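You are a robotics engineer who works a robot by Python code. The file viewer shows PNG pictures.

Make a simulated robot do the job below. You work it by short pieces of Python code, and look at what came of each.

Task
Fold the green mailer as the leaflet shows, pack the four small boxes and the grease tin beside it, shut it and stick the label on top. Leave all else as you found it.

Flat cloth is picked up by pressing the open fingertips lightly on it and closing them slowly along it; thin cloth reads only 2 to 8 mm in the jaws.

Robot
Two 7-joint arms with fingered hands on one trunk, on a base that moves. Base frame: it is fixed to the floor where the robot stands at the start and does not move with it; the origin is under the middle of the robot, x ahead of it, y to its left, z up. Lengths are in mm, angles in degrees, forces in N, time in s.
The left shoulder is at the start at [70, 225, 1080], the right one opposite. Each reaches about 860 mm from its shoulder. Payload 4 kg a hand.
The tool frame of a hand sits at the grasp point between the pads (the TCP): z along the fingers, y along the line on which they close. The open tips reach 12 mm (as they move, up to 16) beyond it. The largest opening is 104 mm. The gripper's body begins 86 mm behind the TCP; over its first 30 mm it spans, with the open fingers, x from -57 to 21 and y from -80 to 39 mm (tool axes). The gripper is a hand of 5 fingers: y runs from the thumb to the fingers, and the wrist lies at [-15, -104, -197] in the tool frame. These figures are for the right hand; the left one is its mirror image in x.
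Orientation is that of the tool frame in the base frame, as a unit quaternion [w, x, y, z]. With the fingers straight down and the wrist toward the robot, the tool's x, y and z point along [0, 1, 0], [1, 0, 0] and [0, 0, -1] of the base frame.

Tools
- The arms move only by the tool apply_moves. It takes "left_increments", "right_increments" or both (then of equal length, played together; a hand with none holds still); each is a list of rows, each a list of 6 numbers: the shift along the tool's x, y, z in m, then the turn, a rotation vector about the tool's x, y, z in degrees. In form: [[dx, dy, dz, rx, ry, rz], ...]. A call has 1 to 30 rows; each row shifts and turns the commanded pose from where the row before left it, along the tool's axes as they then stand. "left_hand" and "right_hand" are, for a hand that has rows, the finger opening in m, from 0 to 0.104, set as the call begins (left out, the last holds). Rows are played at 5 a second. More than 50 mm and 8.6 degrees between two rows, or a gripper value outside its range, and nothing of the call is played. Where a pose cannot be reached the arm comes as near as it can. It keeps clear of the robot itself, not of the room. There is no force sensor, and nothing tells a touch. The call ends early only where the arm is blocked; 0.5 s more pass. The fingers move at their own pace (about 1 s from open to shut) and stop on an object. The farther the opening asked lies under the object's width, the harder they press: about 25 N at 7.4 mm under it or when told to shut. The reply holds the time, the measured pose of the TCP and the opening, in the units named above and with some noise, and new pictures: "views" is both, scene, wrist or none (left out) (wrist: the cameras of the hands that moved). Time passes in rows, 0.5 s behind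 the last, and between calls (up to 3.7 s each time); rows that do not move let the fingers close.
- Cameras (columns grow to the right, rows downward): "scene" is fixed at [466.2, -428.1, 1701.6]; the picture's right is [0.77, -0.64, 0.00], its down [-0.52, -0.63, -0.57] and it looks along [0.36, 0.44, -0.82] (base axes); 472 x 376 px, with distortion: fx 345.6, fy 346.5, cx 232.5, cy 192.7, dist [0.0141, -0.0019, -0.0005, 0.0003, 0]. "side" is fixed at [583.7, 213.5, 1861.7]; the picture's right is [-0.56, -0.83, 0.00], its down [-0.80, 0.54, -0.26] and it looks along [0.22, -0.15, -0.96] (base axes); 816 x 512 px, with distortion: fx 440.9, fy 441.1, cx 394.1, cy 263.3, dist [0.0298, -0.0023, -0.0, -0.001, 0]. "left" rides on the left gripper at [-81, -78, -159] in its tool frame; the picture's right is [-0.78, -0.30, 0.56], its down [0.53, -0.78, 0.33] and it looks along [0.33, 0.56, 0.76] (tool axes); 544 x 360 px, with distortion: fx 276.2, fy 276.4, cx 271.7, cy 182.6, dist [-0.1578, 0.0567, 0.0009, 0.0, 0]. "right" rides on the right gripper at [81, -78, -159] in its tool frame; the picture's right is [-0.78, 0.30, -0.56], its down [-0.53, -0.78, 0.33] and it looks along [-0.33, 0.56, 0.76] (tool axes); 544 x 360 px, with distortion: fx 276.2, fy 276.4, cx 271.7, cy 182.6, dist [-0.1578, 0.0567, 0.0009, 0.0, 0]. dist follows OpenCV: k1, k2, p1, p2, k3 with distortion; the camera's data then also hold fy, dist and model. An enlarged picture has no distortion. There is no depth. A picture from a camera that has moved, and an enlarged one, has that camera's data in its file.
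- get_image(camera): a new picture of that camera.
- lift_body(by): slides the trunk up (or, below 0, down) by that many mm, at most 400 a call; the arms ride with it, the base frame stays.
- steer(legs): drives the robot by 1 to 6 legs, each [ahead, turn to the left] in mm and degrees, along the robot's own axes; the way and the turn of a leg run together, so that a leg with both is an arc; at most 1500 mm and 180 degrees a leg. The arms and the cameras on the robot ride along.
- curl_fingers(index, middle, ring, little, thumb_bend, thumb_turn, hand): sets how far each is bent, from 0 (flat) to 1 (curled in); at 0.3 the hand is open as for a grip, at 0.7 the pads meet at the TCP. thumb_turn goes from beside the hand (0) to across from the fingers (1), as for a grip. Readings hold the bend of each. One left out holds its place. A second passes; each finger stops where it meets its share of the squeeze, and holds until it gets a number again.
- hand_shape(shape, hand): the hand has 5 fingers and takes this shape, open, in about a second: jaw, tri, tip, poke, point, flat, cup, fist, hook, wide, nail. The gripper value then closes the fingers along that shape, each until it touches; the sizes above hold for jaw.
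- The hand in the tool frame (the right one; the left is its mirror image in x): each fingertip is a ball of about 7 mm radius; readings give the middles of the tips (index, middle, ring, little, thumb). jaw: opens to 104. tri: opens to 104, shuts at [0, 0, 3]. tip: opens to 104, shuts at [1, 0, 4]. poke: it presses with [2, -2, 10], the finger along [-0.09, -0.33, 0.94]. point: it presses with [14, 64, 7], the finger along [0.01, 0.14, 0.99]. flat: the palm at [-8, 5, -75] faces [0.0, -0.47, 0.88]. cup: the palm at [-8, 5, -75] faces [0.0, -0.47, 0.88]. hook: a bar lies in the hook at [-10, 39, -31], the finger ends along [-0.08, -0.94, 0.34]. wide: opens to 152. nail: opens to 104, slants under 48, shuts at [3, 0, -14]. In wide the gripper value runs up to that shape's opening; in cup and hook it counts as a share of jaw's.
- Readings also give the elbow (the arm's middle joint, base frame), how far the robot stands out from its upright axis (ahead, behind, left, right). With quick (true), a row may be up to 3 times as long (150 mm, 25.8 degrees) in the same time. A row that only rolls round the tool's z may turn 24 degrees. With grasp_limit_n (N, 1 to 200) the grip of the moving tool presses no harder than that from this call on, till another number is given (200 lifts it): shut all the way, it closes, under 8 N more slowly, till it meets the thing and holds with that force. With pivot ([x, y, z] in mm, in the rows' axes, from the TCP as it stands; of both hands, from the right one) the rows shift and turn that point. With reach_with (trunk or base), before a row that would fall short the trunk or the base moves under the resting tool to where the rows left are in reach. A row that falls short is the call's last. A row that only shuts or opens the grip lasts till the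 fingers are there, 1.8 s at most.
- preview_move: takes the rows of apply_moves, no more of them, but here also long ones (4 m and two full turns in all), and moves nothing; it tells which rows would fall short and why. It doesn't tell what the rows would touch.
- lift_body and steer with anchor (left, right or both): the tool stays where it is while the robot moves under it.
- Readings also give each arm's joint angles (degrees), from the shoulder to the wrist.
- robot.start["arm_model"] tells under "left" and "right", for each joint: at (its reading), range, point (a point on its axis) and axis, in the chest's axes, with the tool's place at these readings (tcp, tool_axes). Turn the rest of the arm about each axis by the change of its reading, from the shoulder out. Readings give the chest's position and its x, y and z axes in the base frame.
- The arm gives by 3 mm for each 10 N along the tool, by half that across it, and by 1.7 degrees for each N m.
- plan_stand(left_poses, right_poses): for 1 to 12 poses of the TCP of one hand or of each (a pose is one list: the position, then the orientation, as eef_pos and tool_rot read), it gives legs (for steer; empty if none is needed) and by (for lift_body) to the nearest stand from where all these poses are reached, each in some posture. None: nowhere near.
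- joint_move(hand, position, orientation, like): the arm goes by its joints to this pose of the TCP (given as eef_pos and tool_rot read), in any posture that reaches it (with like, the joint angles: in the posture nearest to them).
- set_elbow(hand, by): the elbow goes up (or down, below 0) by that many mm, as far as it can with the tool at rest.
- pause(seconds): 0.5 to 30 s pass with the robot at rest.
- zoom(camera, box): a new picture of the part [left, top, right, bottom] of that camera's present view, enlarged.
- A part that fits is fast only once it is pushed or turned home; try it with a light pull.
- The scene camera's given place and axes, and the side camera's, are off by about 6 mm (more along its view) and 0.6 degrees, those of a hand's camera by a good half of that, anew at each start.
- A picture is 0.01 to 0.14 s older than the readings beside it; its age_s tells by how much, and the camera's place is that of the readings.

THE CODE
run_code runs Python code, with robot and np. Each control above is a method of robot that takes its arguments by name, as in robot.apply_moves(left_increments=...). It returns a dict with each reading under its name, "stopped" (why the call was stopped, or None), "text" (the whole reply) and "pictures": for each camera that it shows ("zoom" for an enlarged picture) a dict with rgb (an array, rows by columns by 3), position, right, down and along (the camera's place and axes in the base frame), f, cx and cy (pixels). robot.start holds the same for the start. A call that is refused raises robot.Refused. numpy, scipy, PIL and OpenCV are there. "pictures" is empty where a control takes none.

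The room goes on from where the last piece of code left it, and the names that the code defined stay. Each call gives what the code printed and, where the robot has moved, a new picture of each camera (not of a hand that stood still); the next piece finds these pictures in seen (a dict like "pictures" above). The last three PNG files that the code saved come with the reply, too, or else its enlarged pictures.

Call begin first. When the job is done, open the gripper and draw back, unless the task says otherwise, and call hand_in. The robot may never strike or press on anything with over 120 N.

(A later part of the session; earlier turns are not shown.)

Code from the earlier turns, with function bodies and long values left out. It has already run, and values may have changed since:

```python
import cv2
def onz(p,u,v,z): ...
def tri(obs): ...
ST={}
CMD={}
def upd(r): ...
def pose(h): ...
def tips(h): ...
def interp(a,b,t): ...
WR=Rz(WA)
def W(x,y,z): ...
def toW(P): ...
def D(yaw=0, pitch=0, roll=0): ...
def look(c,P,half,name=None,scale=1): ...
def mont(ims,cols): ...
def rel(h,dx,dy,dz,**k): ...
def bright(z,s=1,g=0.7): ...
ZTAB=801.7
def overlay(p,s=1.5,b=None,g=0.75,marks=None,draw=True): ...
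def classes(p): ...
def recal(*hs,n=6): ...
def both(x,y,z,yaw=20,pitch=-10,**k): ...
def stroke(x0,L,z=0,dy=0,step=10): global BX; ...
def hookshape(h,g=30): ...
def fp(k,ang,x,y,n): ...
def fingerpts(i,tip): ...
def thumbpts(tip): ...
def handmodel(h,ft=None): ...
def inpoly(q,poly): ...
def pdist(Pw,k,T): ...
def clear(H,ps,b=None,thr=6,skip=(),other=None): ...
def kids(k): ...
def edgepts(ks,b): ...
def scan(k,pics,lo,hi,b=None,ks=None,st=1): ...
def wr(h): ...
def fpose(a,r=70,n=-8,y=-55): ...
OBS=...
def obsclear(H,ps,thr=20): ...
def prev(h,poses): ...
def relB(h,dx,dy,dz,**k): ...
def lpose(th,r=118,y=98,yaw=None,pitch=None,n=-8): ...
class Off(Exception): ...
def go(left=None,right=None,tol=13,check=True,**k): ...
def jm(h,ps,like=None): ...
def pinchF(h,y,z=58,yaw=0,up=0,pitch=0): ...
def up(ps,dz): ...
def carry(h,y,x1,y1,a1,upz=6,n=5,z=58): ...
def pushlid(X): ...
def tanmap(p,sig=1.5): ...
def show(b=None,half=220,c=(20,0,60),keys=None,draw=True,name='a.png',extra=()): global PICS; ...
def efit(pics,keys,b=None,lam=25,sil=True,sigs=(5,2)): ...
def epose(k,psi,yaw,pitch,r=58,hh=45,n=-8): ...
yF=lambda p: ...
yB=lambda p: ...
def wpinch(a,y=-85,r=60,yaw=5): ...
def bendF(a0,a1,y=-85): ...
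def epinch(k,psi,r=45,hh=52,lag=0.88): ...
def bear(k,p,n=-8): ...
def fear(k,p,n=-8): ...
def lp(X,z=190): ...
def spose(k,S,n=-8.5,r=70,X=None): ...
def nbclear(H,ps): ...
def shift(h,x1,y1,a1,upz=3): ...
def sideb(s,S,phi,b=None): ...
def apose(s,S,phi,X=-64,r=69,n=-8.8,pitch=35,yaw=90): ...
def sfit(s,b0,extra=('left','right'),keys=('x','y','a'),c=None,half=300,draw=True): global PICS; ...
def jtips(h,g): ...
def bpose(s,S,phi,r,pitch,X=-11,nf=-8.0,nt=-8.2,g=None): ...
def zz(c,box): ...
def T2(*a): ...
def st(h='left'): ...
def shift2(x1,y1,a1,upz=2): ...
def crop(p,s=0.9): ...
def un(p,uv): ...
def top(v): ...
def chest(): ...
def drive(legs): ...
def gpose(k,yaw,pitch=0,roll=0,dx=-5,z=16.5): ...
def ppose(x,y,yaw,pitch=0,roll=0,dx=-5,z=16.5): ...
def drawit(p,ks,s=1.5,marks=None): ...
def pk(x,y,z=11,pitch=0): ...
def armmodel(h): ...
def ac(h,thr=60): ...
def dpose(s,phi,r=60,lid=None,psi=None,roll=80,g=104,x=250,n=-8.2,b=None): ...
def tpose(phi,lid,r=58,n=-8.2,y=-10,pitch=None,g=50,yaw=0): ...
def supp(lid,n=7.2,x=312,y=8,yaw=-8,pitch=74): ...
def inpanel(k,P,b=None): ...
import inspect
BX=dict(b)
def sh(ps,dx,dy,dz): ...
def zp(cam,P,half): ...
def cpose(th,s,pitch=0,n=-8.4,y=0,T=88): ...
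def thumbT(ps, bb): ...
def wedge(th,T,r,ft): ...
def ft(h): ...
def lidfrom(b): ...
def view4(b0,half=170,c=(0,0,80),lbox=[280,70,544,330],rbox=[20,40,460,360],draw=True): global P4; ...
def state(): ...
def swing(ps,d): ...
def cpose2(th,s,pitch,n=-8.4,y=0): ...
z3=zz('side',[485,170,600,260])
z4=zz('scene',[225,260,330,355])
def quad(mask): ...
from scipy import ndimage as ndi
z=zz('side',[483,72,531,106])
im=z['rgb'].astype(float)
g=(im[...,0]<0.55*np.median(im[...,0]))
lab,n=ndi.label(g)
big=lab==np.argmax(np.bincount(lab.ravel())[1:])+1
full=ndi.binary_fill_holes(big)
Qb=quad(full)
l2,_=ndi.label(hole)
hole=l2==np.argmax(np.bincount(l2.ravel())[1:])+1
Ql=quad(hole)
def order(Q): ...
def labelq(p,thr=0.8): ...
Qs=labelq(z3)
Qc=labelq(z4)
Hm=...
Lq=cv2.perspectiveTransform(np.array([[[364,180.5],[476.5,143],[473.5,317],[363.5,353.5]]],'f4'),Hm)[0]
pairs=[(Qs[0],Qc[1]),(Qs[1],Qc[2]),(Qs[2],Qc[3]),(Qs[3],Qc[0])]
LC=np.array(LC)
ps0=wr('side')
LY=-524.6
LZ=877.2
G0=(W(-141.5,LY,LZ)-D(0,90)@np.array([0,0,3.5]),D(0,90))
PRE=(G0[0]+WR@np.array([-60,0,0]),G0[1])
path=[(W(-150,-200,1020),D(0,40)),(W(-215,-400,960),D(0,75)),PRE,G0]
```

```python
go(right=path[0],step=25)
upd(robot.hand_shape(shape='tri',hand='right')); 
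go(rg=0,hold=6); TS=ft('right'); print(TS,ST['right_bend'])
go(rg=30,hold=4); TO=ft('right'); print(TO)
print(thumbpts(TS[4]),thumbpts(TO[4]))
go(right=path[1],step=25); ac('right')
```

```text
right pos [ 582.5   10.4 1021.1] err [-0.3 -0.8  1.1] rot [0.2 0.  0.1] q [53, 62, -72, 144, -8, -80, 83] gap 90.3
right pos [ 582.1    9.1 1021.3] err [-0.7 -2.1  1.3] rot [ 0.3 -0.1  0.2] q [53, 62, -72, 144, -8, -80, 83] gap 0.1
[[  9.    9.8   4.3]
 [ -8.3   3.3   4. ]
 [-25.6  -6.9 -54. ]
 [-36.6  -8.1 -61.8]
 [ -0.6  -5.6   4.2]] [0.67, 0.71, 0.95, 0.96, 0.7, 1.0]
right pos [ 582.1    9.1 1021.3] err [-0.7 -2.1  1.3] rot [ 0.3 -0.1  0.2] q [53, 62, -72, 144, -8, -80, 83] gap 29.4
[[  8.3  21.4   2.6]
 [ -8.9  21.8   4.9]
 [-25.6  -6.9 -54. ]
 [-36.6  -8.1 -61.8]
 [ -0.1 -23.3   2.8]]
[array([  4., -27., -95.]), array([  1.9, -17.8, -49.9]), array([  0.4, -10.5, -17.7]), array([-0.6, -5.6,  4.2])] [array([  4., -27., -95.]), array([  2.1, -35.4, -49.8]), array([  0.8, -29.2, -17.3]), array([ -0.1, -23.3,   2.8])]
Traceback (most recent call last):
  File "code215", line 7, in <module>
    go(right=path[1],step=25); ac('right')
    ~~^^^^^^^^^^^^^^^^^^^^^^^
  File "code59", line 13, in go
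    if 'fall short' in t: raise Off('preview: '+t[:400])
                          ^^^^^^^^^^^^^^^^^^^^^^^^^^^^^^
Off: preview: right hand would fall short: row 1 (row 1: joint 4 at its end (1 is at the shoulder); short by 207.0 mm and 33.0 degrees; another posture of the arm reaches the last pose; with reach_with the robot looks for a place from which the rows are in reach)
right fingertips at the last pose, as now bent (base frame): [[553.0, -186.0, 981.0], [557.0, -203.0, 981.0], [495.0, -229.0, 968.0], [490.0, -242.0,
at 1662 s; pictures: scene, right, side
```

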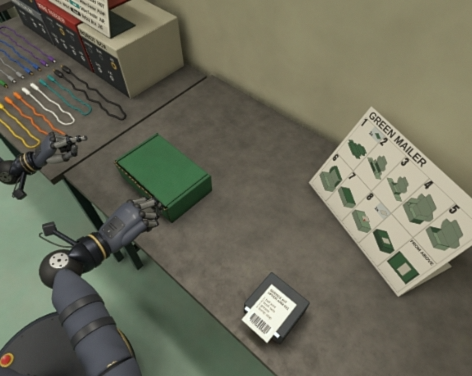

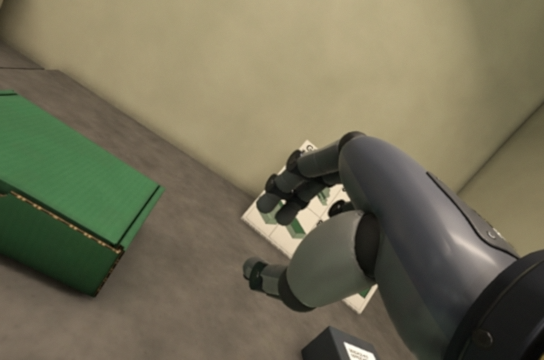

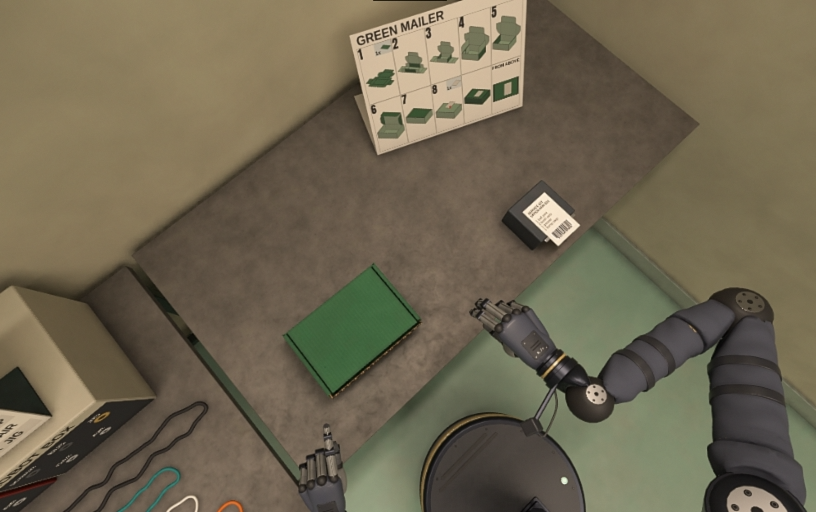

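```python
HT=handmodel('right')
OBS['disp']=((-155,-10),(-588,-466),77)
P1=[(W(-125,-290,985),D(0,50)),(W(-170,-400,945),D(0,72)),(W(-215,-490,895),D(0,88)),PRE]
for a_,b_ in zip([CMD['right']]+P1[:-1],P1):
    for t in(.5,1): q=interp(a_,b_,t); print(clear(HT,q,BX,thr=30),obsclear(HT,q,45),end=' ; ')
go(right=P1[:2],step=22); ac('right')
go(right=P1[2:],step=15); ac('right')
```

```text
;   ;   ;   ;  th3/disp:40 ;   ;   ;  th3/disp:40 ; right pos [ 591.1 -189.5  945.5] err [-1.2  0.   0.5] rot [-0.1  0.   0.1] q [26, 82, -81, 113, -83, -76, 148] gap 29.7
right tcp [-171. -400.  946.] elb [-552. -560. 1130.] |  |  |  
Traceback (most recent call last):
  File "code216", line 8, in <module>
    go(right=P1[2:],step=15); ac('right')
    ~~^^^^^^^^^^^^^^^^^^^^^^
  File "code59", line 13, in go
    if 'fall short' in t: raise Off('preview: '+t[:400])
                          ^^^^^^^^^^^^^^^^^^^^^^^^^^^^^^
Off: preview: right hand would fall short: row 2 (row 2: joint 7 at its end (1 is at the shoulder); short by 21.0 mm and 1.0 degrees; another posture of the arm reaches the last pose; with reach_with the robot looks for a place from which the rows are in reach)
right fingertips at the last pose, as now bent (base frame): [[576.0, -308.0, 900.0], [579.0, -326.0, 901.0], [523.0, -350.0, 871.0], [518.0, -363.0, 87
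at 1664 s; pictures: scene, right, side
```

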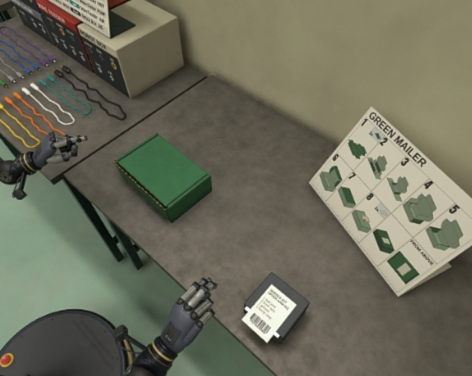

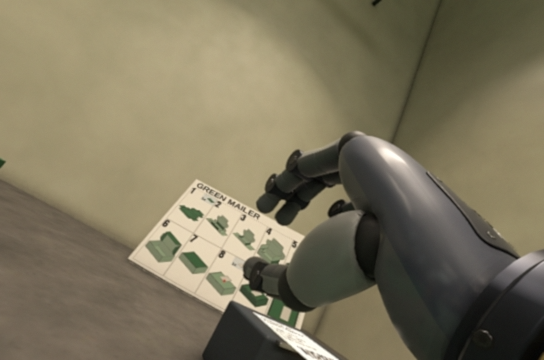

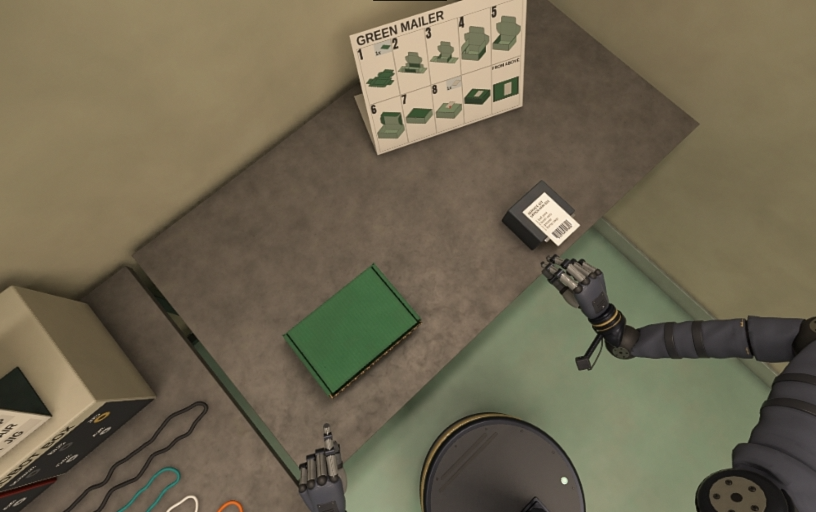

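```python
go(right=(W(-250,-450,1000),D(0,72)),step=22); q=np.array(ST['right_joint angles']); print(q)
like=q.copy(); like[4]+=180; like[5]*=-1; like[6]-=180; print(like); print(toW(pose('left')[0]))
```

```text
right pos [ 519.  -250.1  999.2] err [-1.4  0.6 -0.8] rot [ 0.2 -0.   0.1] q [24, 100, -89, 123, -87, -84, 158] gap 29.7
[ 24.3 100.5 -88.8 122.9 -87.4 -83.8 157.7]
[ 24.3 100.5 -88.8 122.9  92.6  83.8 -22.3]
[-111.6  171.   940.7]
at 1666 s; pictures: scene, right, side
```

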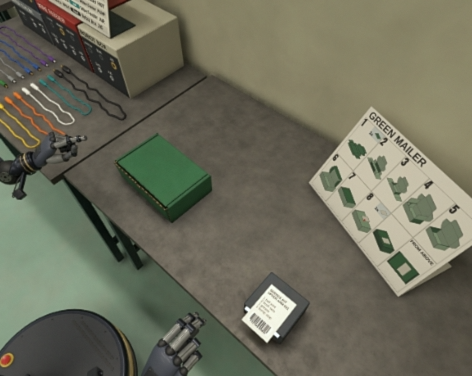

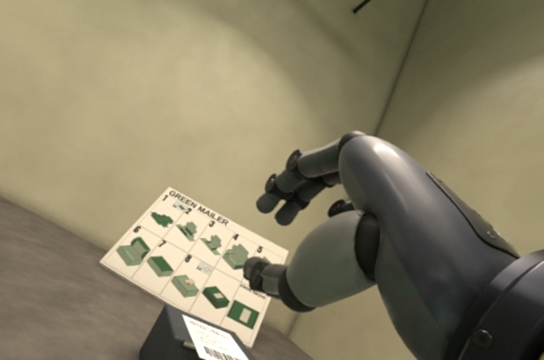

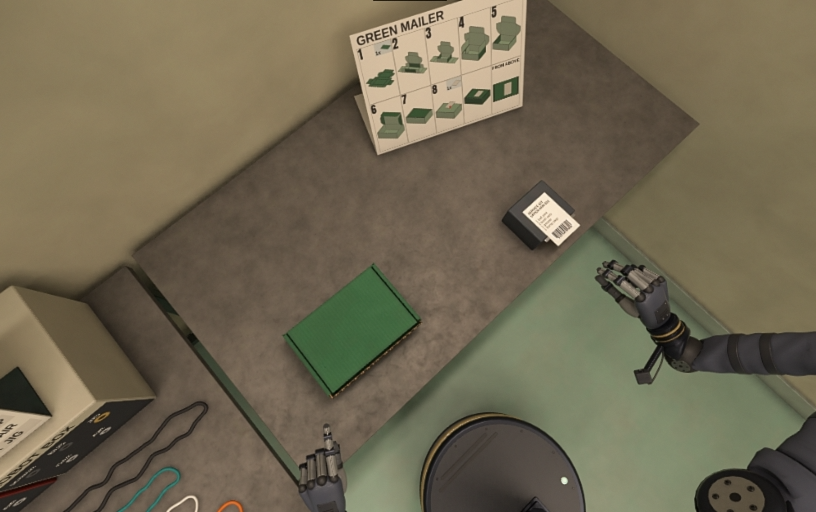

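```python
try: jm('right',(W(-250,-450,1000),D(0,72)),like=like)
except robot.Refused as e: print('refused',e)
ac('right')
PLc=(W(-20,-26,935),D(-2,65))
print(prev('right',[P1[2],PRE,G0,(G0[0]+[0,0,60],G0[1]),(W(-100,-300,960),D(0,75)),PLc])[:500])
```

```text
right None [-0.1 -1.6  0.3] [21.6, 101.2, -85.8, 122.9, 92.8, 84.0, -21.7]
right tcp [-250. -452. 1000.] elb [-598. -563. 1229.] |  |  |  
every row is in reach
right fingertips at the last pose, as now bent (base frame): [[697.0, 213.0, 954.0], [700.0, 195.0, 954.0], [636.0, 172.0, 952.0], [631.0, 159.0, 954.0], [679.0, 202.0, 913.0]]
at 1674 s; pictures: scene, side
```

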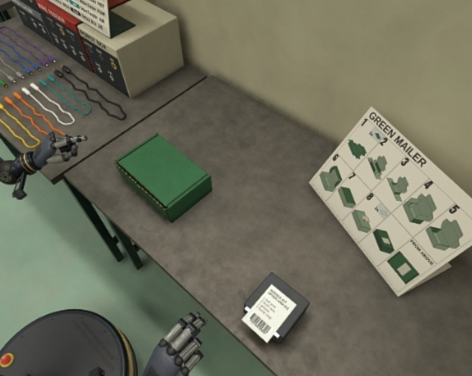

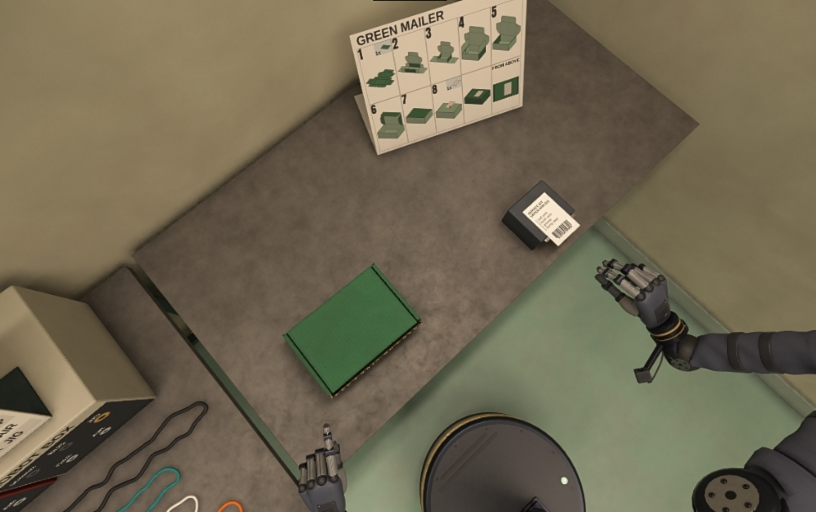

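```python
go(right=[(W(-235,-500,910),D(0,88)),PRE],step=15)
go(right=(G0[0]+WR@np.array([-35,0,0]),G0[1]),step=8,hold=2); ac('right')
def lview(c,half=110,marks=None,rbox=[170,120,450,330],left=False):
    global PV
    PV=[look('side',c,half),look('scene',c,half),zz('right',rbox)]+([wr('left')] if left is True else [zz('left',left)] if left else [])
    mk=list(marks if marks is not None else [])
    ims=[overlay(p,s,BX,marks=mk,draw=False,g=.85) for p,s in zip(PV,(.93,1.3,1.4,1.4))]; mont(ims,2).save('a.png')
lview(W(-120,LY,877),marks=list(LC)+list(tips('right')[[0,1,4]]))
```

```text
right pos [ 575.6 -316.7  878.4] err [-0.2  1.2  1.2] rot [ 0.   0.1 -0.1] q [22, 68, -88, 70, 88, 103, -2] gap 29.8
right pos [ 600.2 -315.6  876.3] err [-0.4 -1.3 -0.9] rot [ 0.1 -0.1 -0.2] q [24, 66, -87, 67, 88, 100, -1] gap 29.8
right tcp [-181. -526.  876.] elb [-519. -524. 1049.] |  |  |  th3/disp:15
at 1677 s; pictures: scene, right, side, a.png
```

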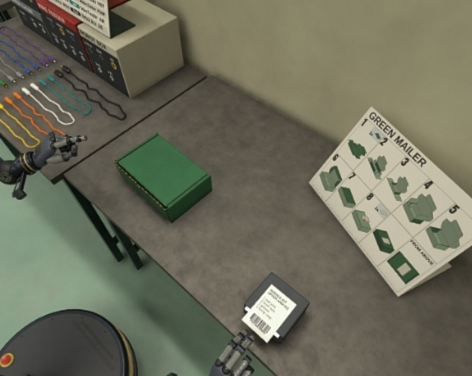

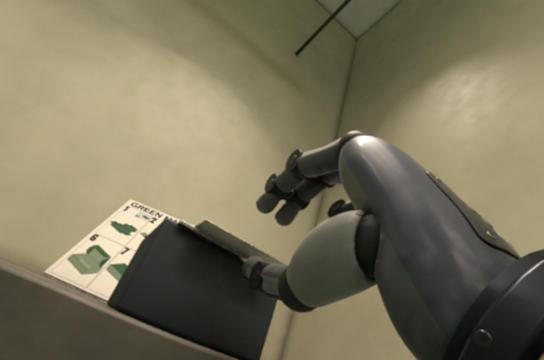

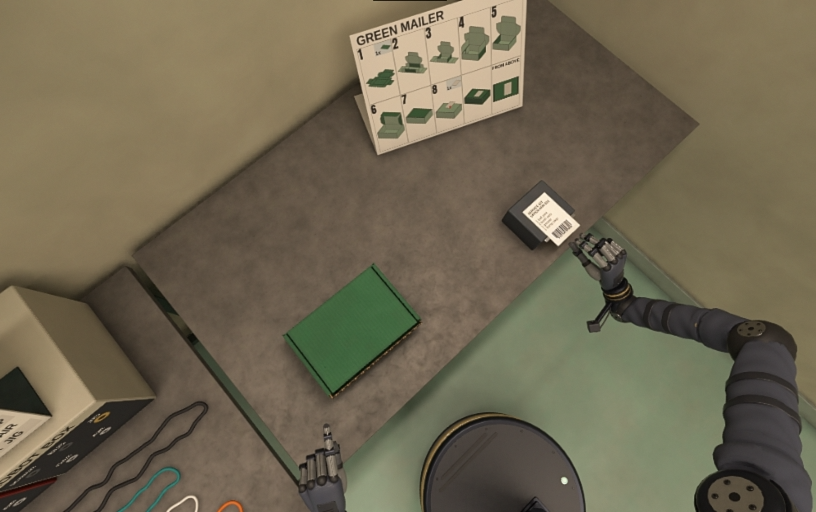

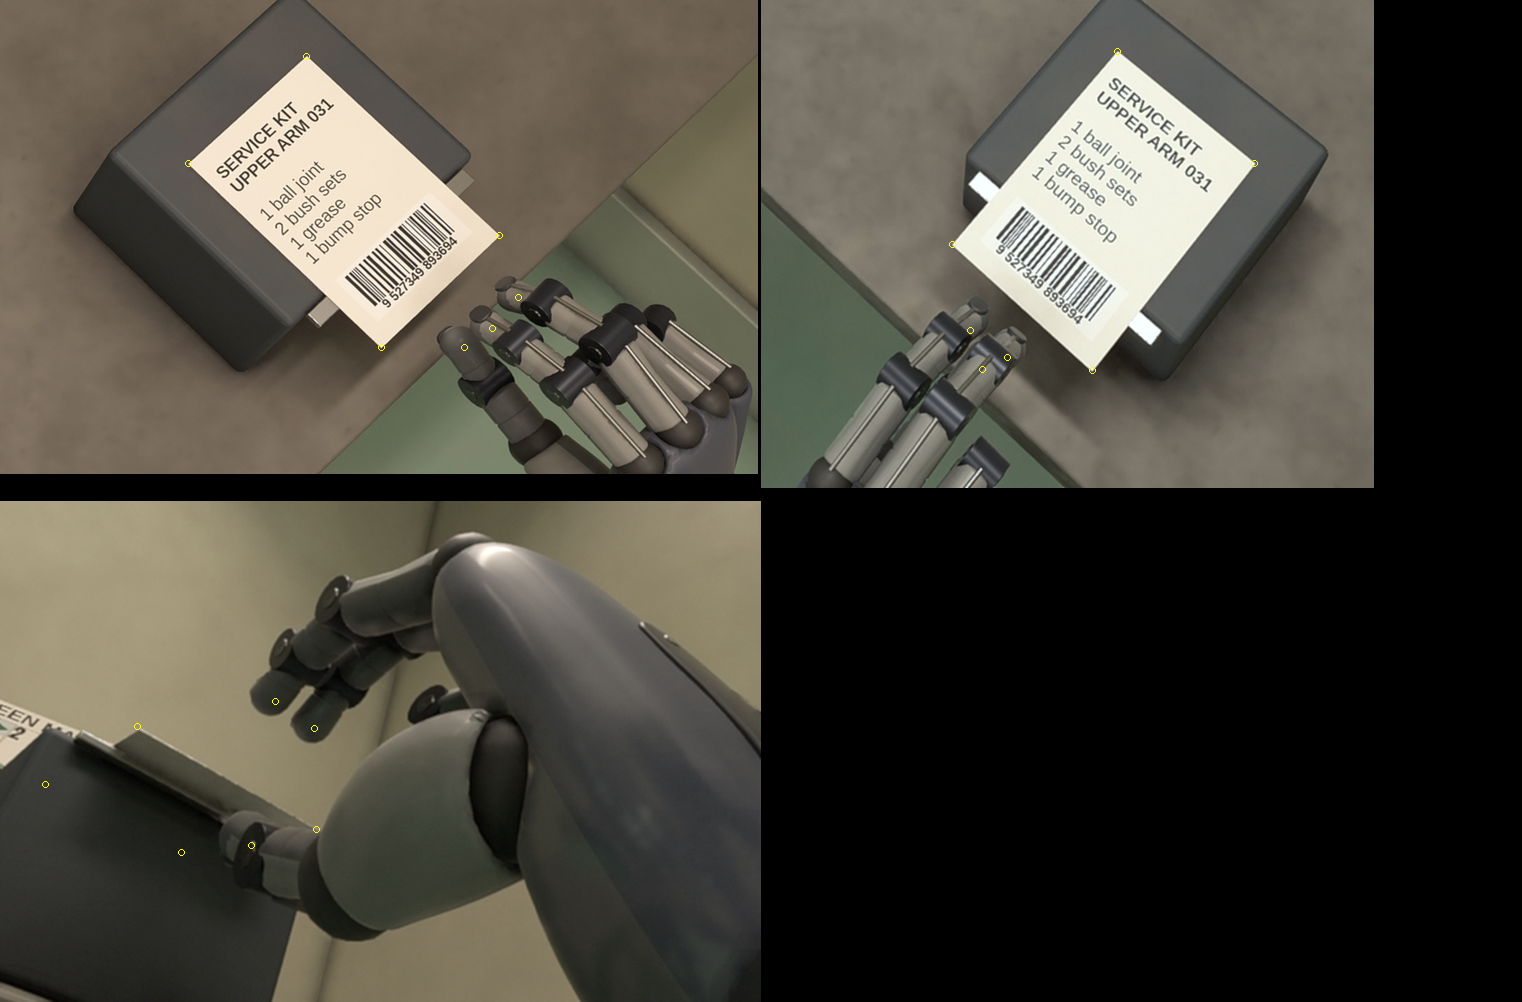

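```python
T_=tips('right'); offs=[]
for i,s_,c_ in((0,(484,321),(973,316)),(1,(510,293),(1011,345))):
    X,r=tri([(PV[0],s_[0]/.93,s_[1]/.93),(PV[1],(c_[0]-761)/1.3,c_[1]/1.3)]); offs.append(X-T_[i]); print(toW(X)-toW(T_[i]),r)
X=onz(PV[0],457/.93,343/.93,T_[4][2]); print('thumb',toW(X)-toW(T_[4]))
# label corner by wrist camera alone, on the label's height
for z_ in (875,877.2,879): print(z_,toW(onz(PV[2],141/1.4,(730-501)/1.4,z_)))
w1=PV[2]
rel('right',0,30,-14,step=10,hold=2)
w2=zz('right',[170,120,450,330]); mont([overlay(w1,1.4,BX,marks=LC,draw=False,g=.7),overlay(w2,1.4,BX,marks=LC,draw=False,g=.7)],2).save('a.png')
```

```text
[4.6 2.2 3.4] [0.3035766986661815, 0.3035766986662427]
[4.  1.7 1.4] [0.26166714226257304, 0.2616671422625879]
thumb [3.5 1.1 0. ]
875 [-157.2 -487.2  875. ]
877.2 [-151.8 -488.5  877.2]
879 [-147.4 -489.6  879. ]
right pos [ 595.3 -283.3  863.7] err [-0.9  1.3  0.5] rot [ 0.  -0.1 -0.1] q [23, 63, -86, 69, 87, 100, -6] gap 29.8
at 1679 s; pictures: scene, right, side, a.png
```

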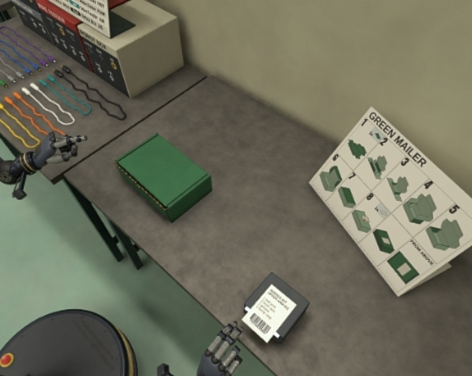

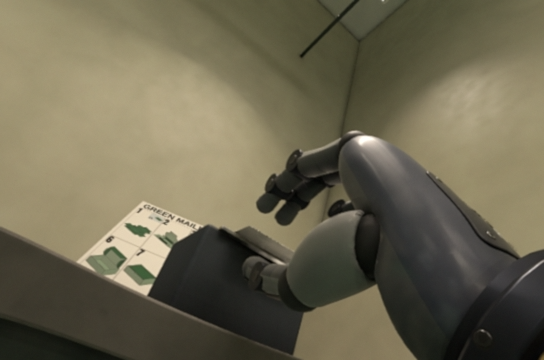

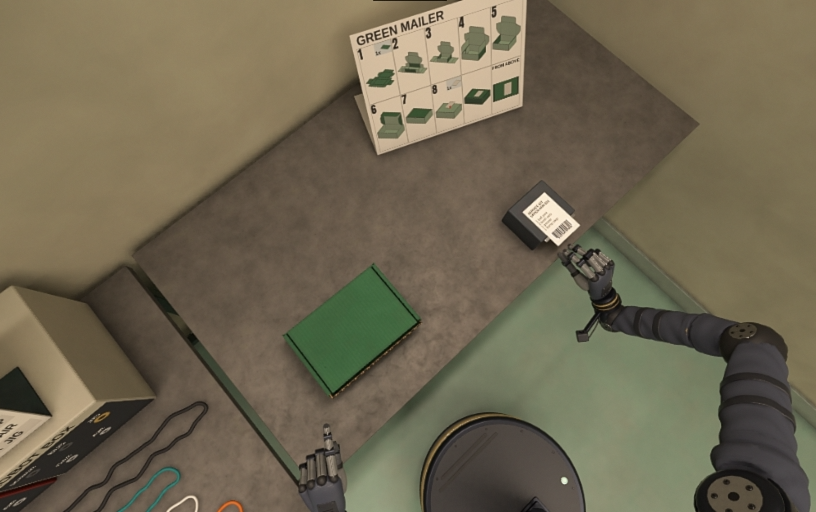

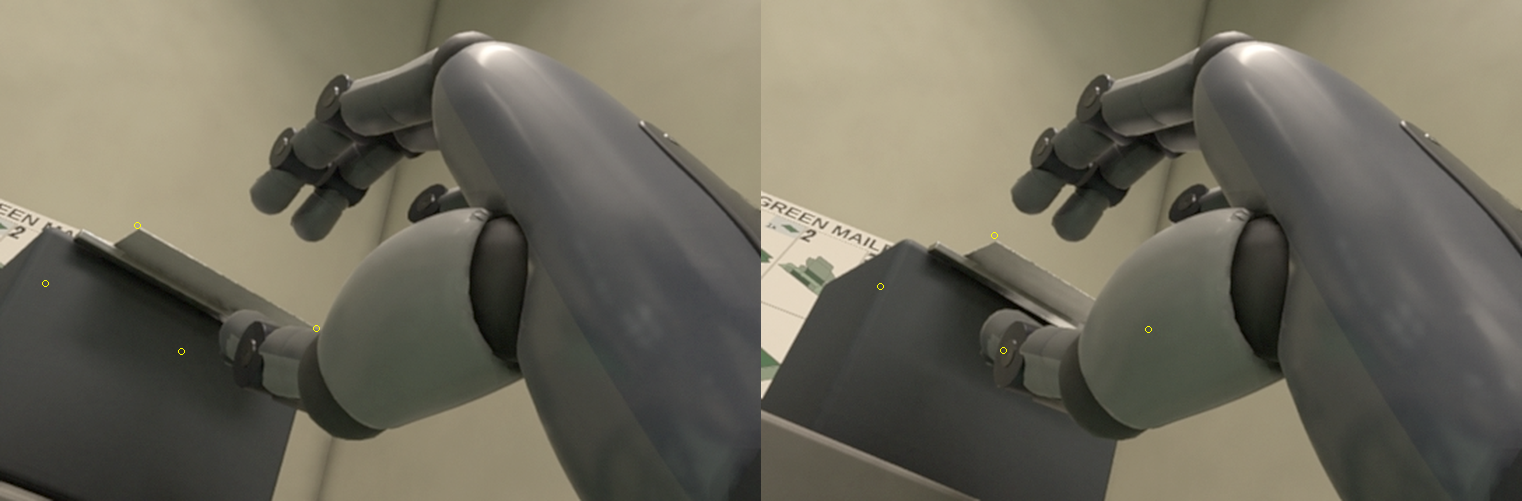

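```python
G1=(W(-145.5,-526,875.5)-D(0,90)@np.array([0,0,3.5]),D(0,90))
go(right=(G1[0]+WR@np.array([-32,0,0]),G1[1]),step=10)
go(right=G1,step=5,hold=2); print([toW(t).round(1) for t in tips('right')[[0,1,4]]]); ac('right')
lview(W(-120,LY,877),rbox=[190,150,370,290])
```

```text
right pos [ 600.3 -315.9  875.5] err [ 0.5 -0.1  0. ] rot [-0.1 -0.1 -0.1] q [23, 65, -85, 67, 88, 100, -1] gap 29.8
right pos [ 632.1 -310.2  875.3] err [ 0.7  0.9 -0.2] rot [ 0.   0.1 -0.1] q [27, 62, -87, 62, 88, 97, 1] gap 29.8
[array([-145.6, -516.8,  896.7]), array([-143.6, -534.6,  897.5]), array([-145.4, -525.3,  852. ])]
right tcp [-148. -525.  875.] elb [-504. -515. 1038.] |  |  |  th3/disp:-8
at 1682 s; pictures: scene, right, side, a.png
```

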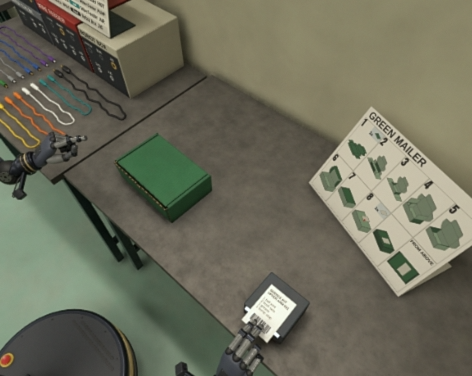

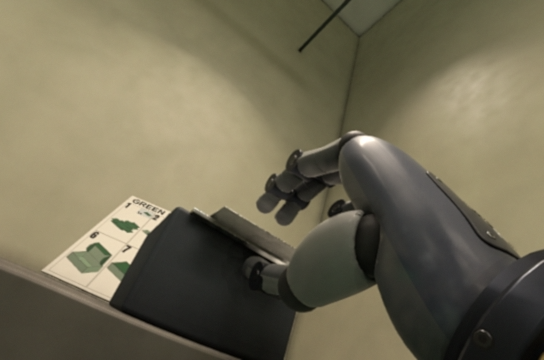

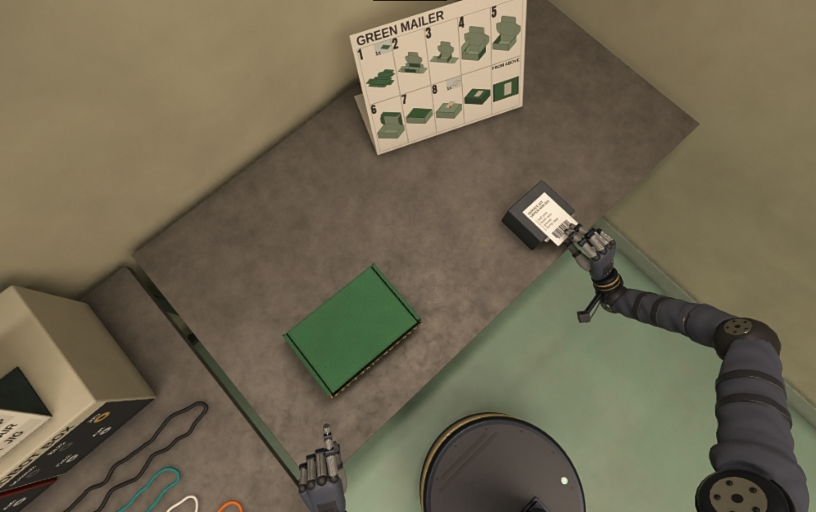

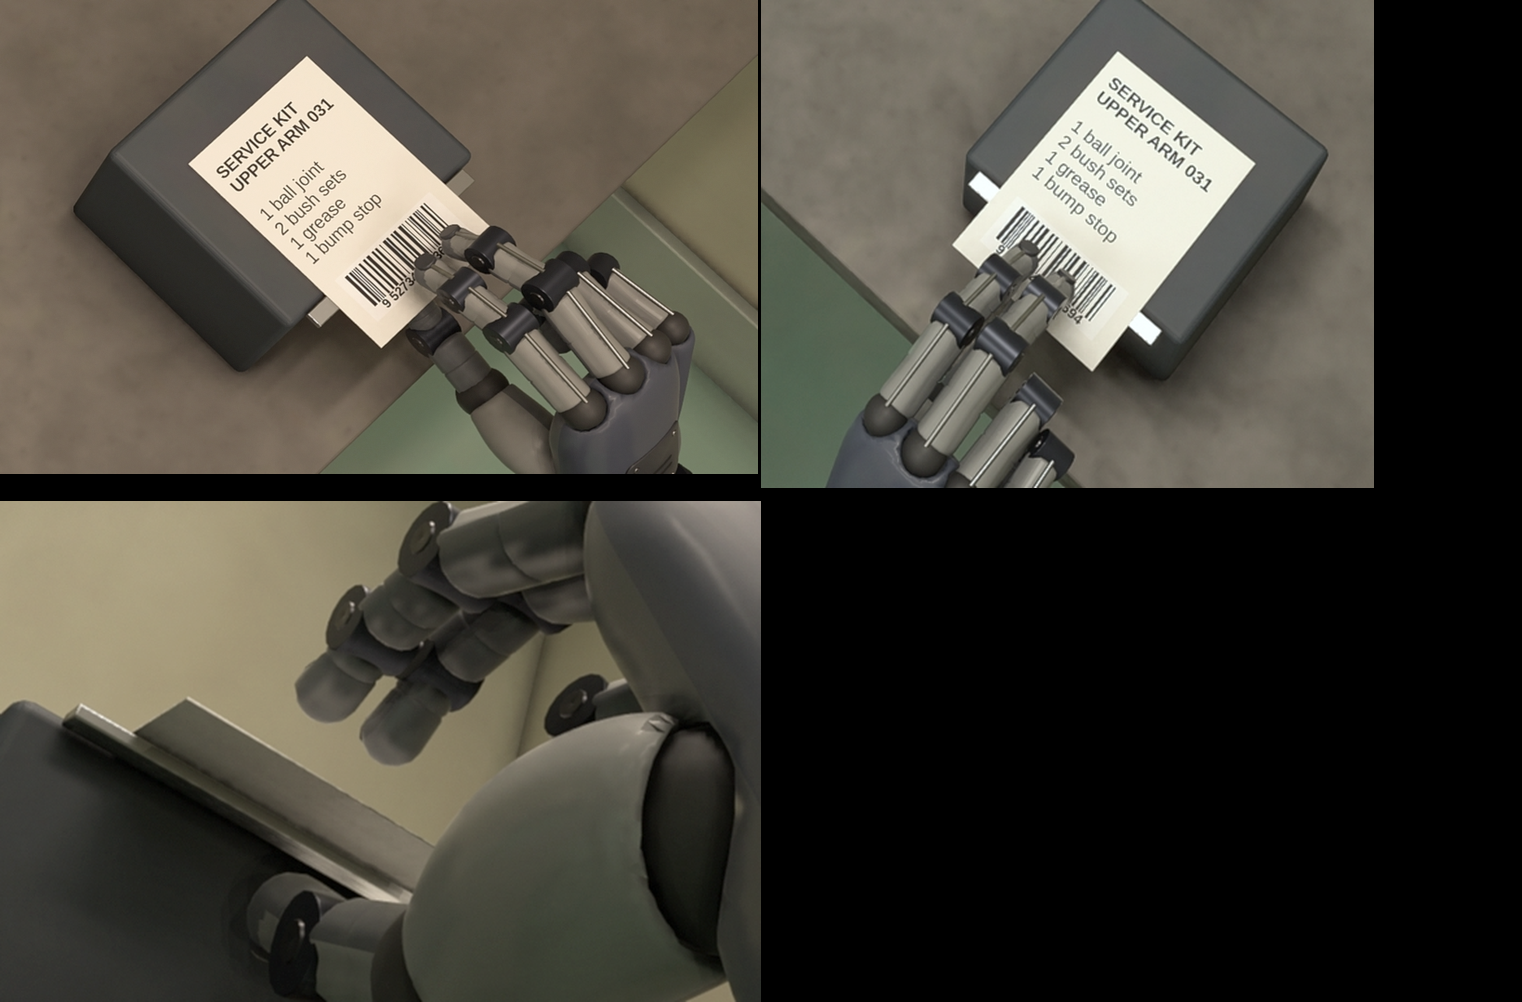

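```python
go(rg=10,hold=3,quiet=True); print(ft('right')[[0,1,4]])
go(rg=0,lim=12,hold=5); print(ft('right')[[0,1,4]])
lview(W(-120,LY,877),rbox=[190,150,370,290])
```

```text
[[  8.8  11.3   3.9]
 [ -9.3  11.    4.2]
 [  0.2 -13.2   3.2]]
right pos [ 631.9 -310.3  875.3] err [ 0.5  0.8 -0.2] rot [-0. -0.  0.] q [27, 62, -87, 62, 88, 97, 1] gap 0.0
[[ 8.3  5.7  4. ]
 [-8.7  4.7  3.1]
 [ 0.1 -6.4  2.1]]
at 1685 s; pictures: scene, right, side, a.png
```

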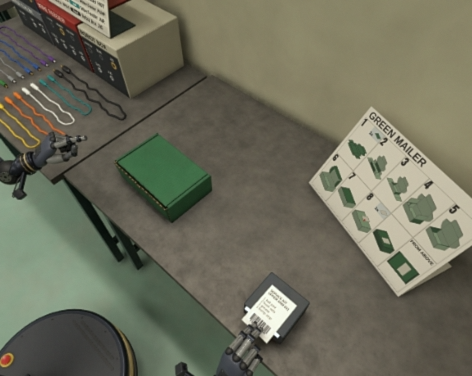

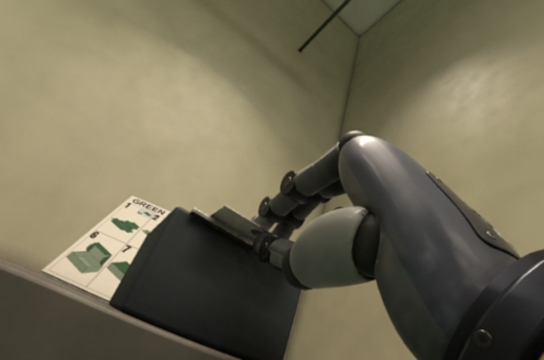

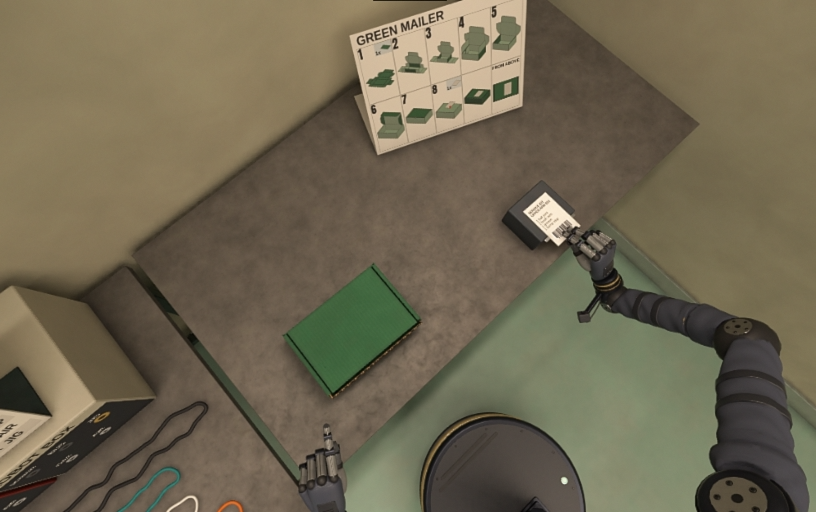

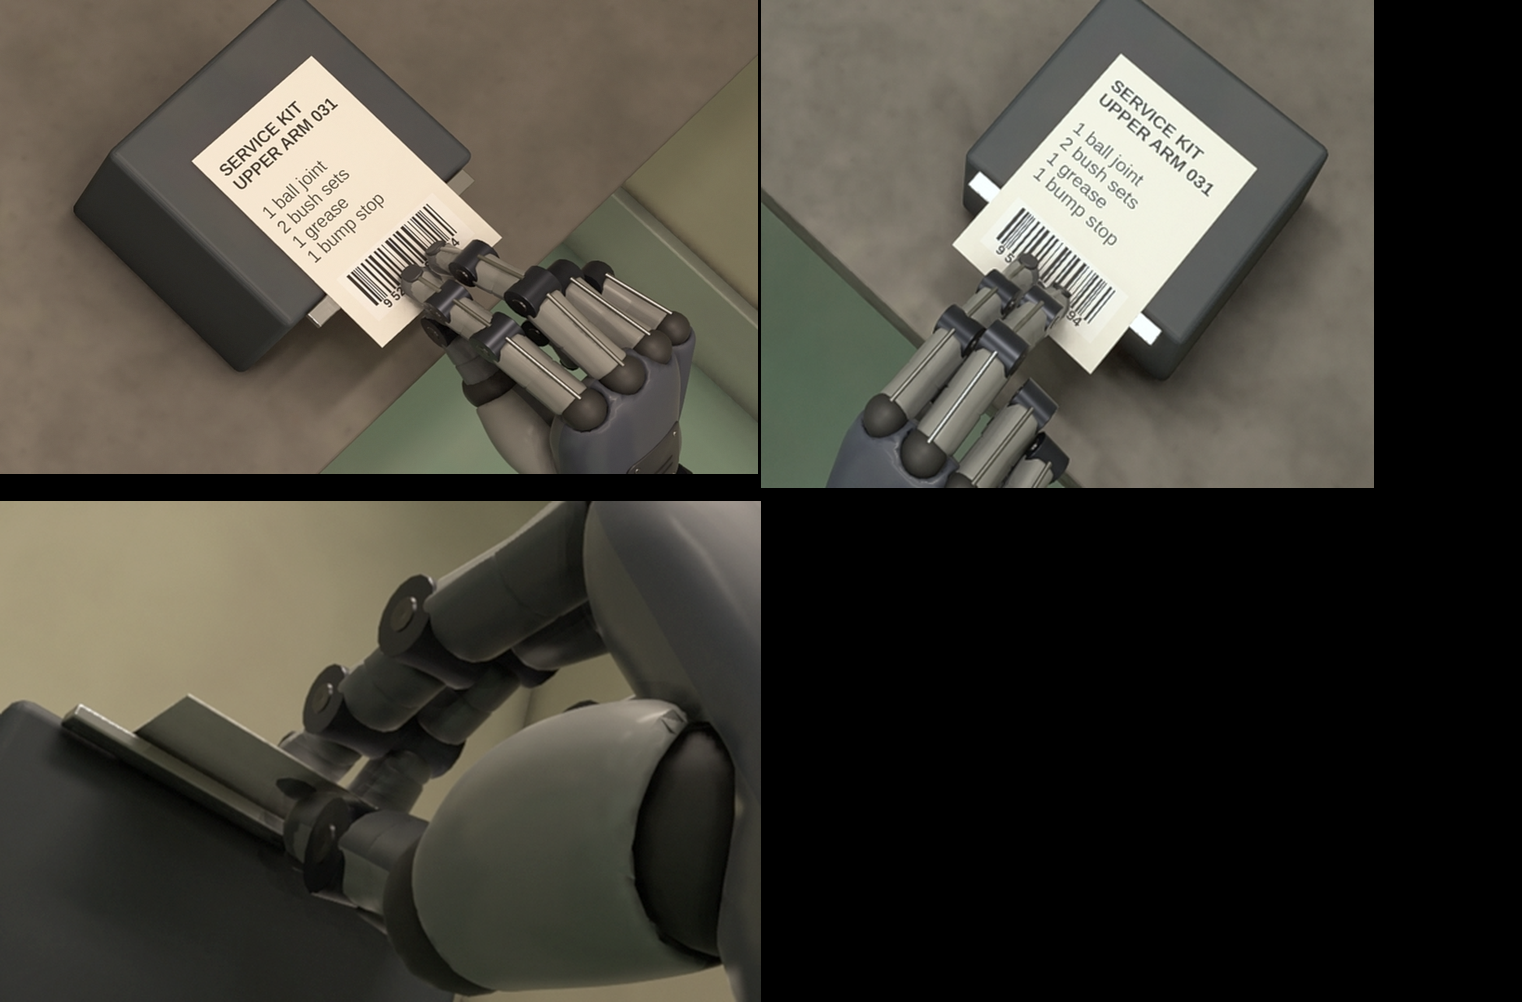

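```python
rel('right',-2,0,6,step=2,quiet=True); rel('right',-6,0,22,step=4,hold=2); print(ft('right')[[0,1,4]])
lview(W(-120,LY,890),rbox=[150,130,370,310])
```

```text
right pos [ 624.7 -312.   903.8] err [1.2 0.3 0.3] rot [ 0.1  0.  -0.1] q [27, 68, -86, 70, 88, 96, -2] gap 0.0
[[ 8.3  5.7  4. ]
 [-8.7  4.7  3.1]
 [ 0.  -4.8  2.4]]
at 1688 s; pictures: scene, right, side, a.png
```

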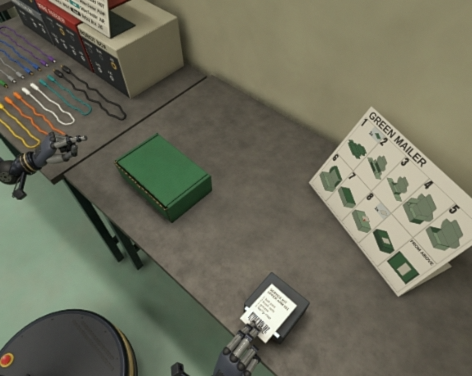

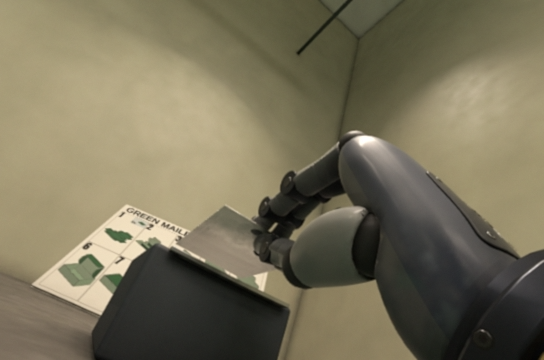

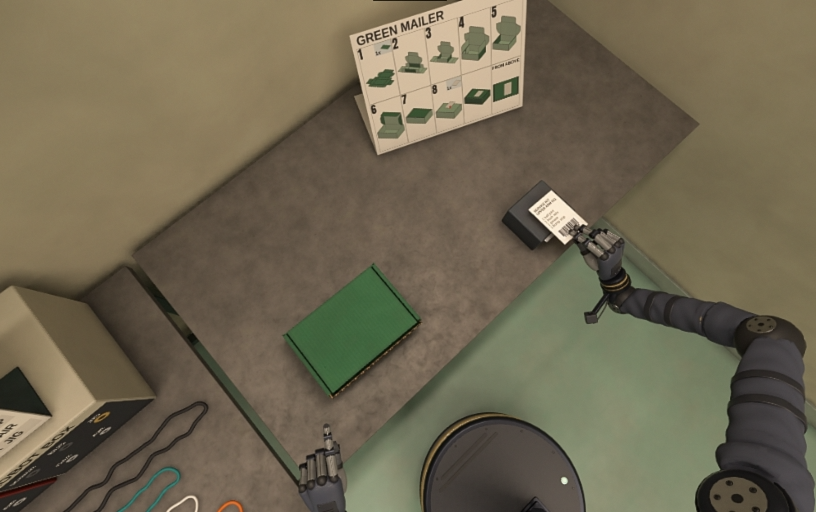

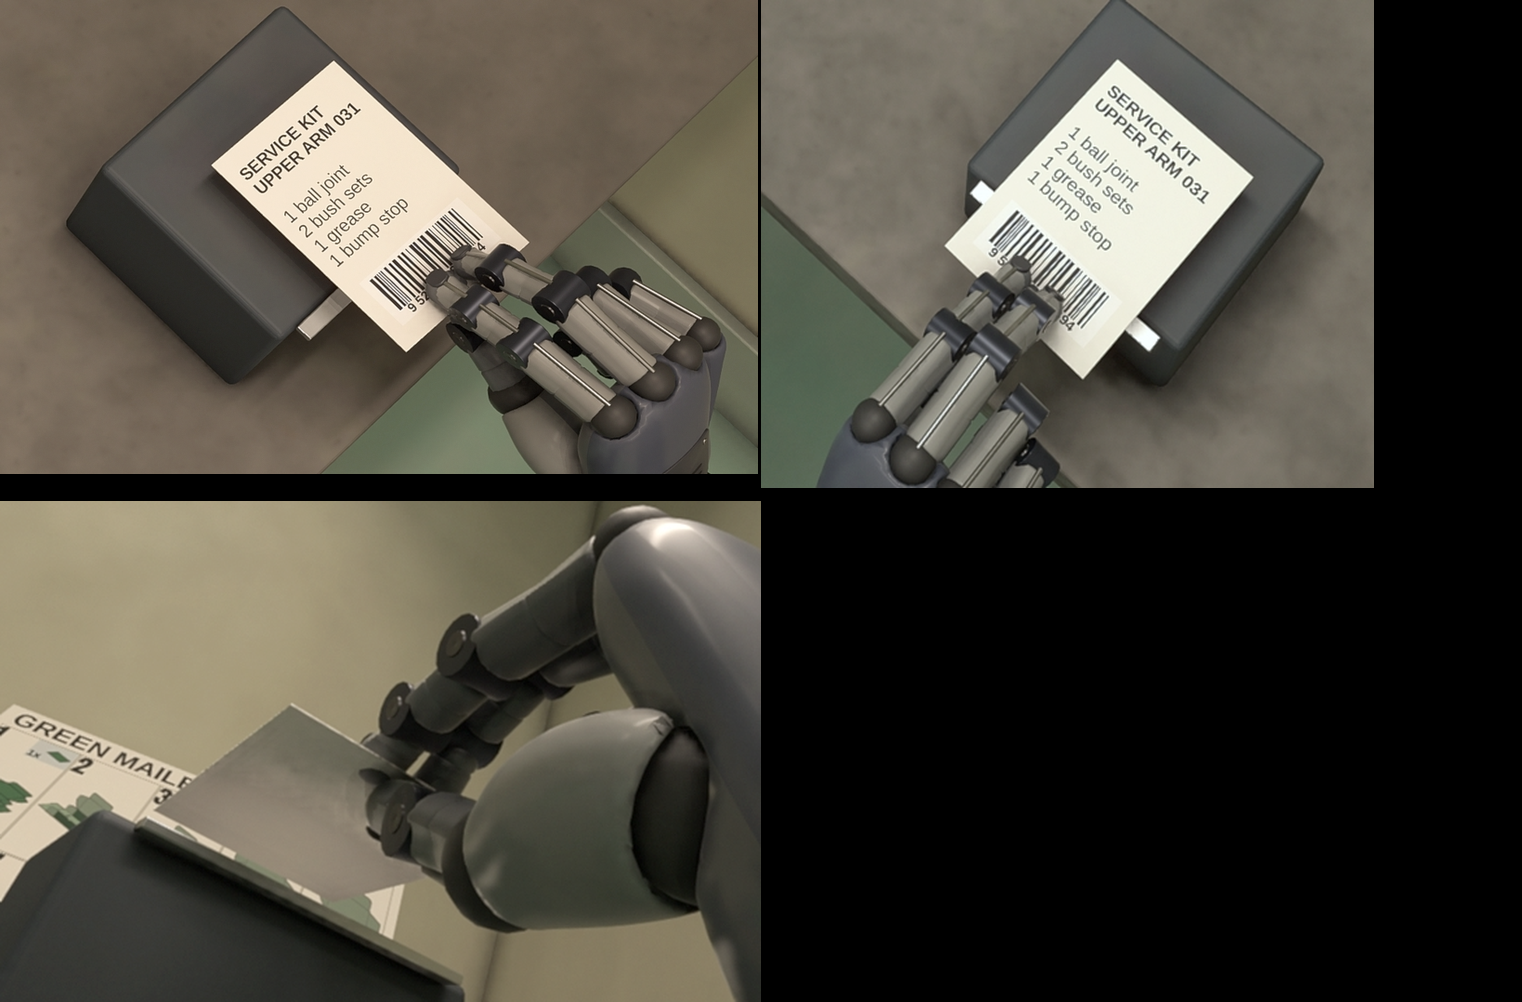

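```python
sp=[(333,61),(529,243),(406,351),(212,165)]; cp_=[(1253,178),(1084,378),(945,245),(1118,60)]
LW=[]
for s_,c_ in zip(sp,cp_):
    X,r=tri([(PV[0],s_[0]/.93,s_[1]/.93),(PV[1],(c_[0]-761)/1.3,c_[1]/1.3)]); LW.append(X); print(toW(X).round(1),np.round(r,1))
LW=np.array(LW); OFF=WR@np.array([4.2,1.5,2.0]); p,R=pose('right'); LT=(LW-OFF-p)@R; print(LT.round(1))
print([np.linalg.norm(LW[i]-LW[i-1]).round(1) for i in range(4)])
ex=(LT[0]+LT[3]-LT[1]-LT[2]); ex/=np.linalg.norm(ex); ey=(LT[2]+LT[3]-LT[0]-LT[1]); ey-=ex*(ey@ex); ey/=np.linalg.norm(ey); RL=np.c_[ex,ey,np.cross(ex,ey)]; cL=LT.mean(0); print(RL.round(3),cL)
overlay(PV[2],1.8,BX,marks=p+LT@R.T,draw=False).save('a.png')
```

```text
[ -48.1 -565.9  898.5] [0.1 0.1]
[-161.5 -562.3  904.5] [0.4 0.4]
[-159.1 -486.5  905.8] [0. 0.]
[ -46.  -490.3  899.9] [0.1 0.1]
[[-41.6  -7.2 103.5]
 [-37.9  -1.3  -9.9]
 [ 37.9  -0.   -7.5]
 [ 34.   -5.8 105.6]]
[np.float64(75.6), np.float64(113.6), np.float64(75.8), np.float64(113.4)]
[[-0.   1.  -0. ]
 [-0.1  0.   1. ]
 [ 1.   0.   0.1]] [-1.9 -3.6 47.9]
at 1688 s; pictures: a.png
```

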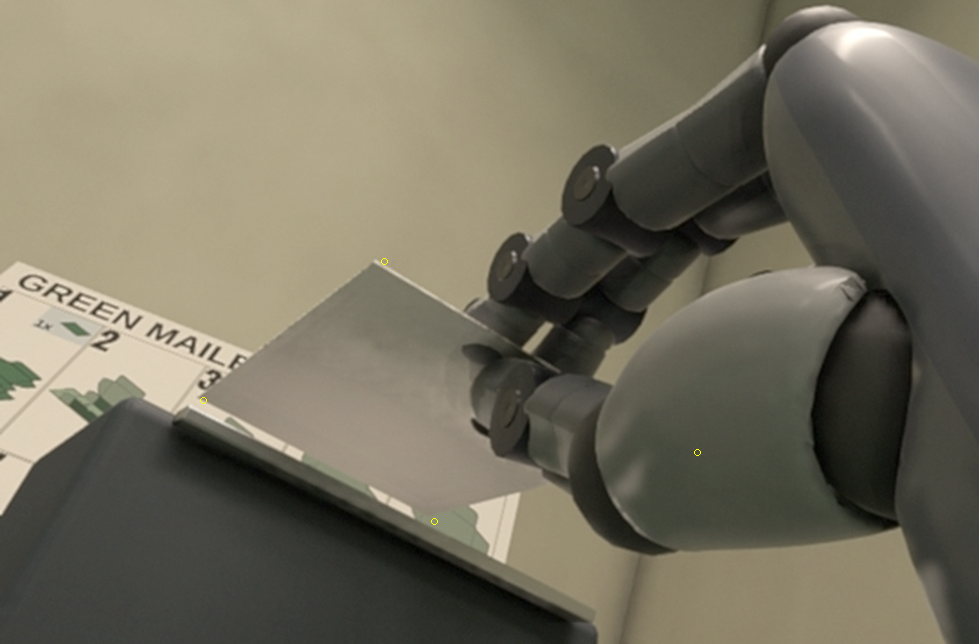

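```python
rel('right',0,0,40,step=8)
go(left=(W(-90,160,1070),D(-25,60)),step=20); ac('left')
try: jm('left',(W(-30,170,1080),D(-35,10)),like=[70,40,-60,105,140,-75,-70])
except robot.Refused as e: print('refused',e)
ac('left'); print(ft('right')[[0,1,4]])
```

```text
right pos [ 623.3 -312.3  944.8] err [-0.2 -0.   1.3] rot [ 0.1  0.  -0.1] q [28, 75, -84, 80, 88, 93, -5] gap 0.0
left pos [ 590.2  375.4 1071.5] err [ 0.6 -0.7  1.5] rot [ 0.  -0.1  0. ] q [67, 70, -87, 128, -43, -38, 116] gap 96.1
left tcp [ -90.  159. 1072.] elb [-457.  522. 1139.] |  |  |  
left None [ 1.   0.5 -1.6] [77.6, 49.5, -61.1, 97.8, 75.7, -63.9, 11.1]
left tcp [ -29.  170. 1078.] elb [-353.  456. 1152.] |  |  |  
[[ 8.3  5.7  4. ]
 [-9.6  4.6  2.6]
 [-1.5 -5.9  2.8]]
at 1694 s; pictures: scene, right, left, side
```

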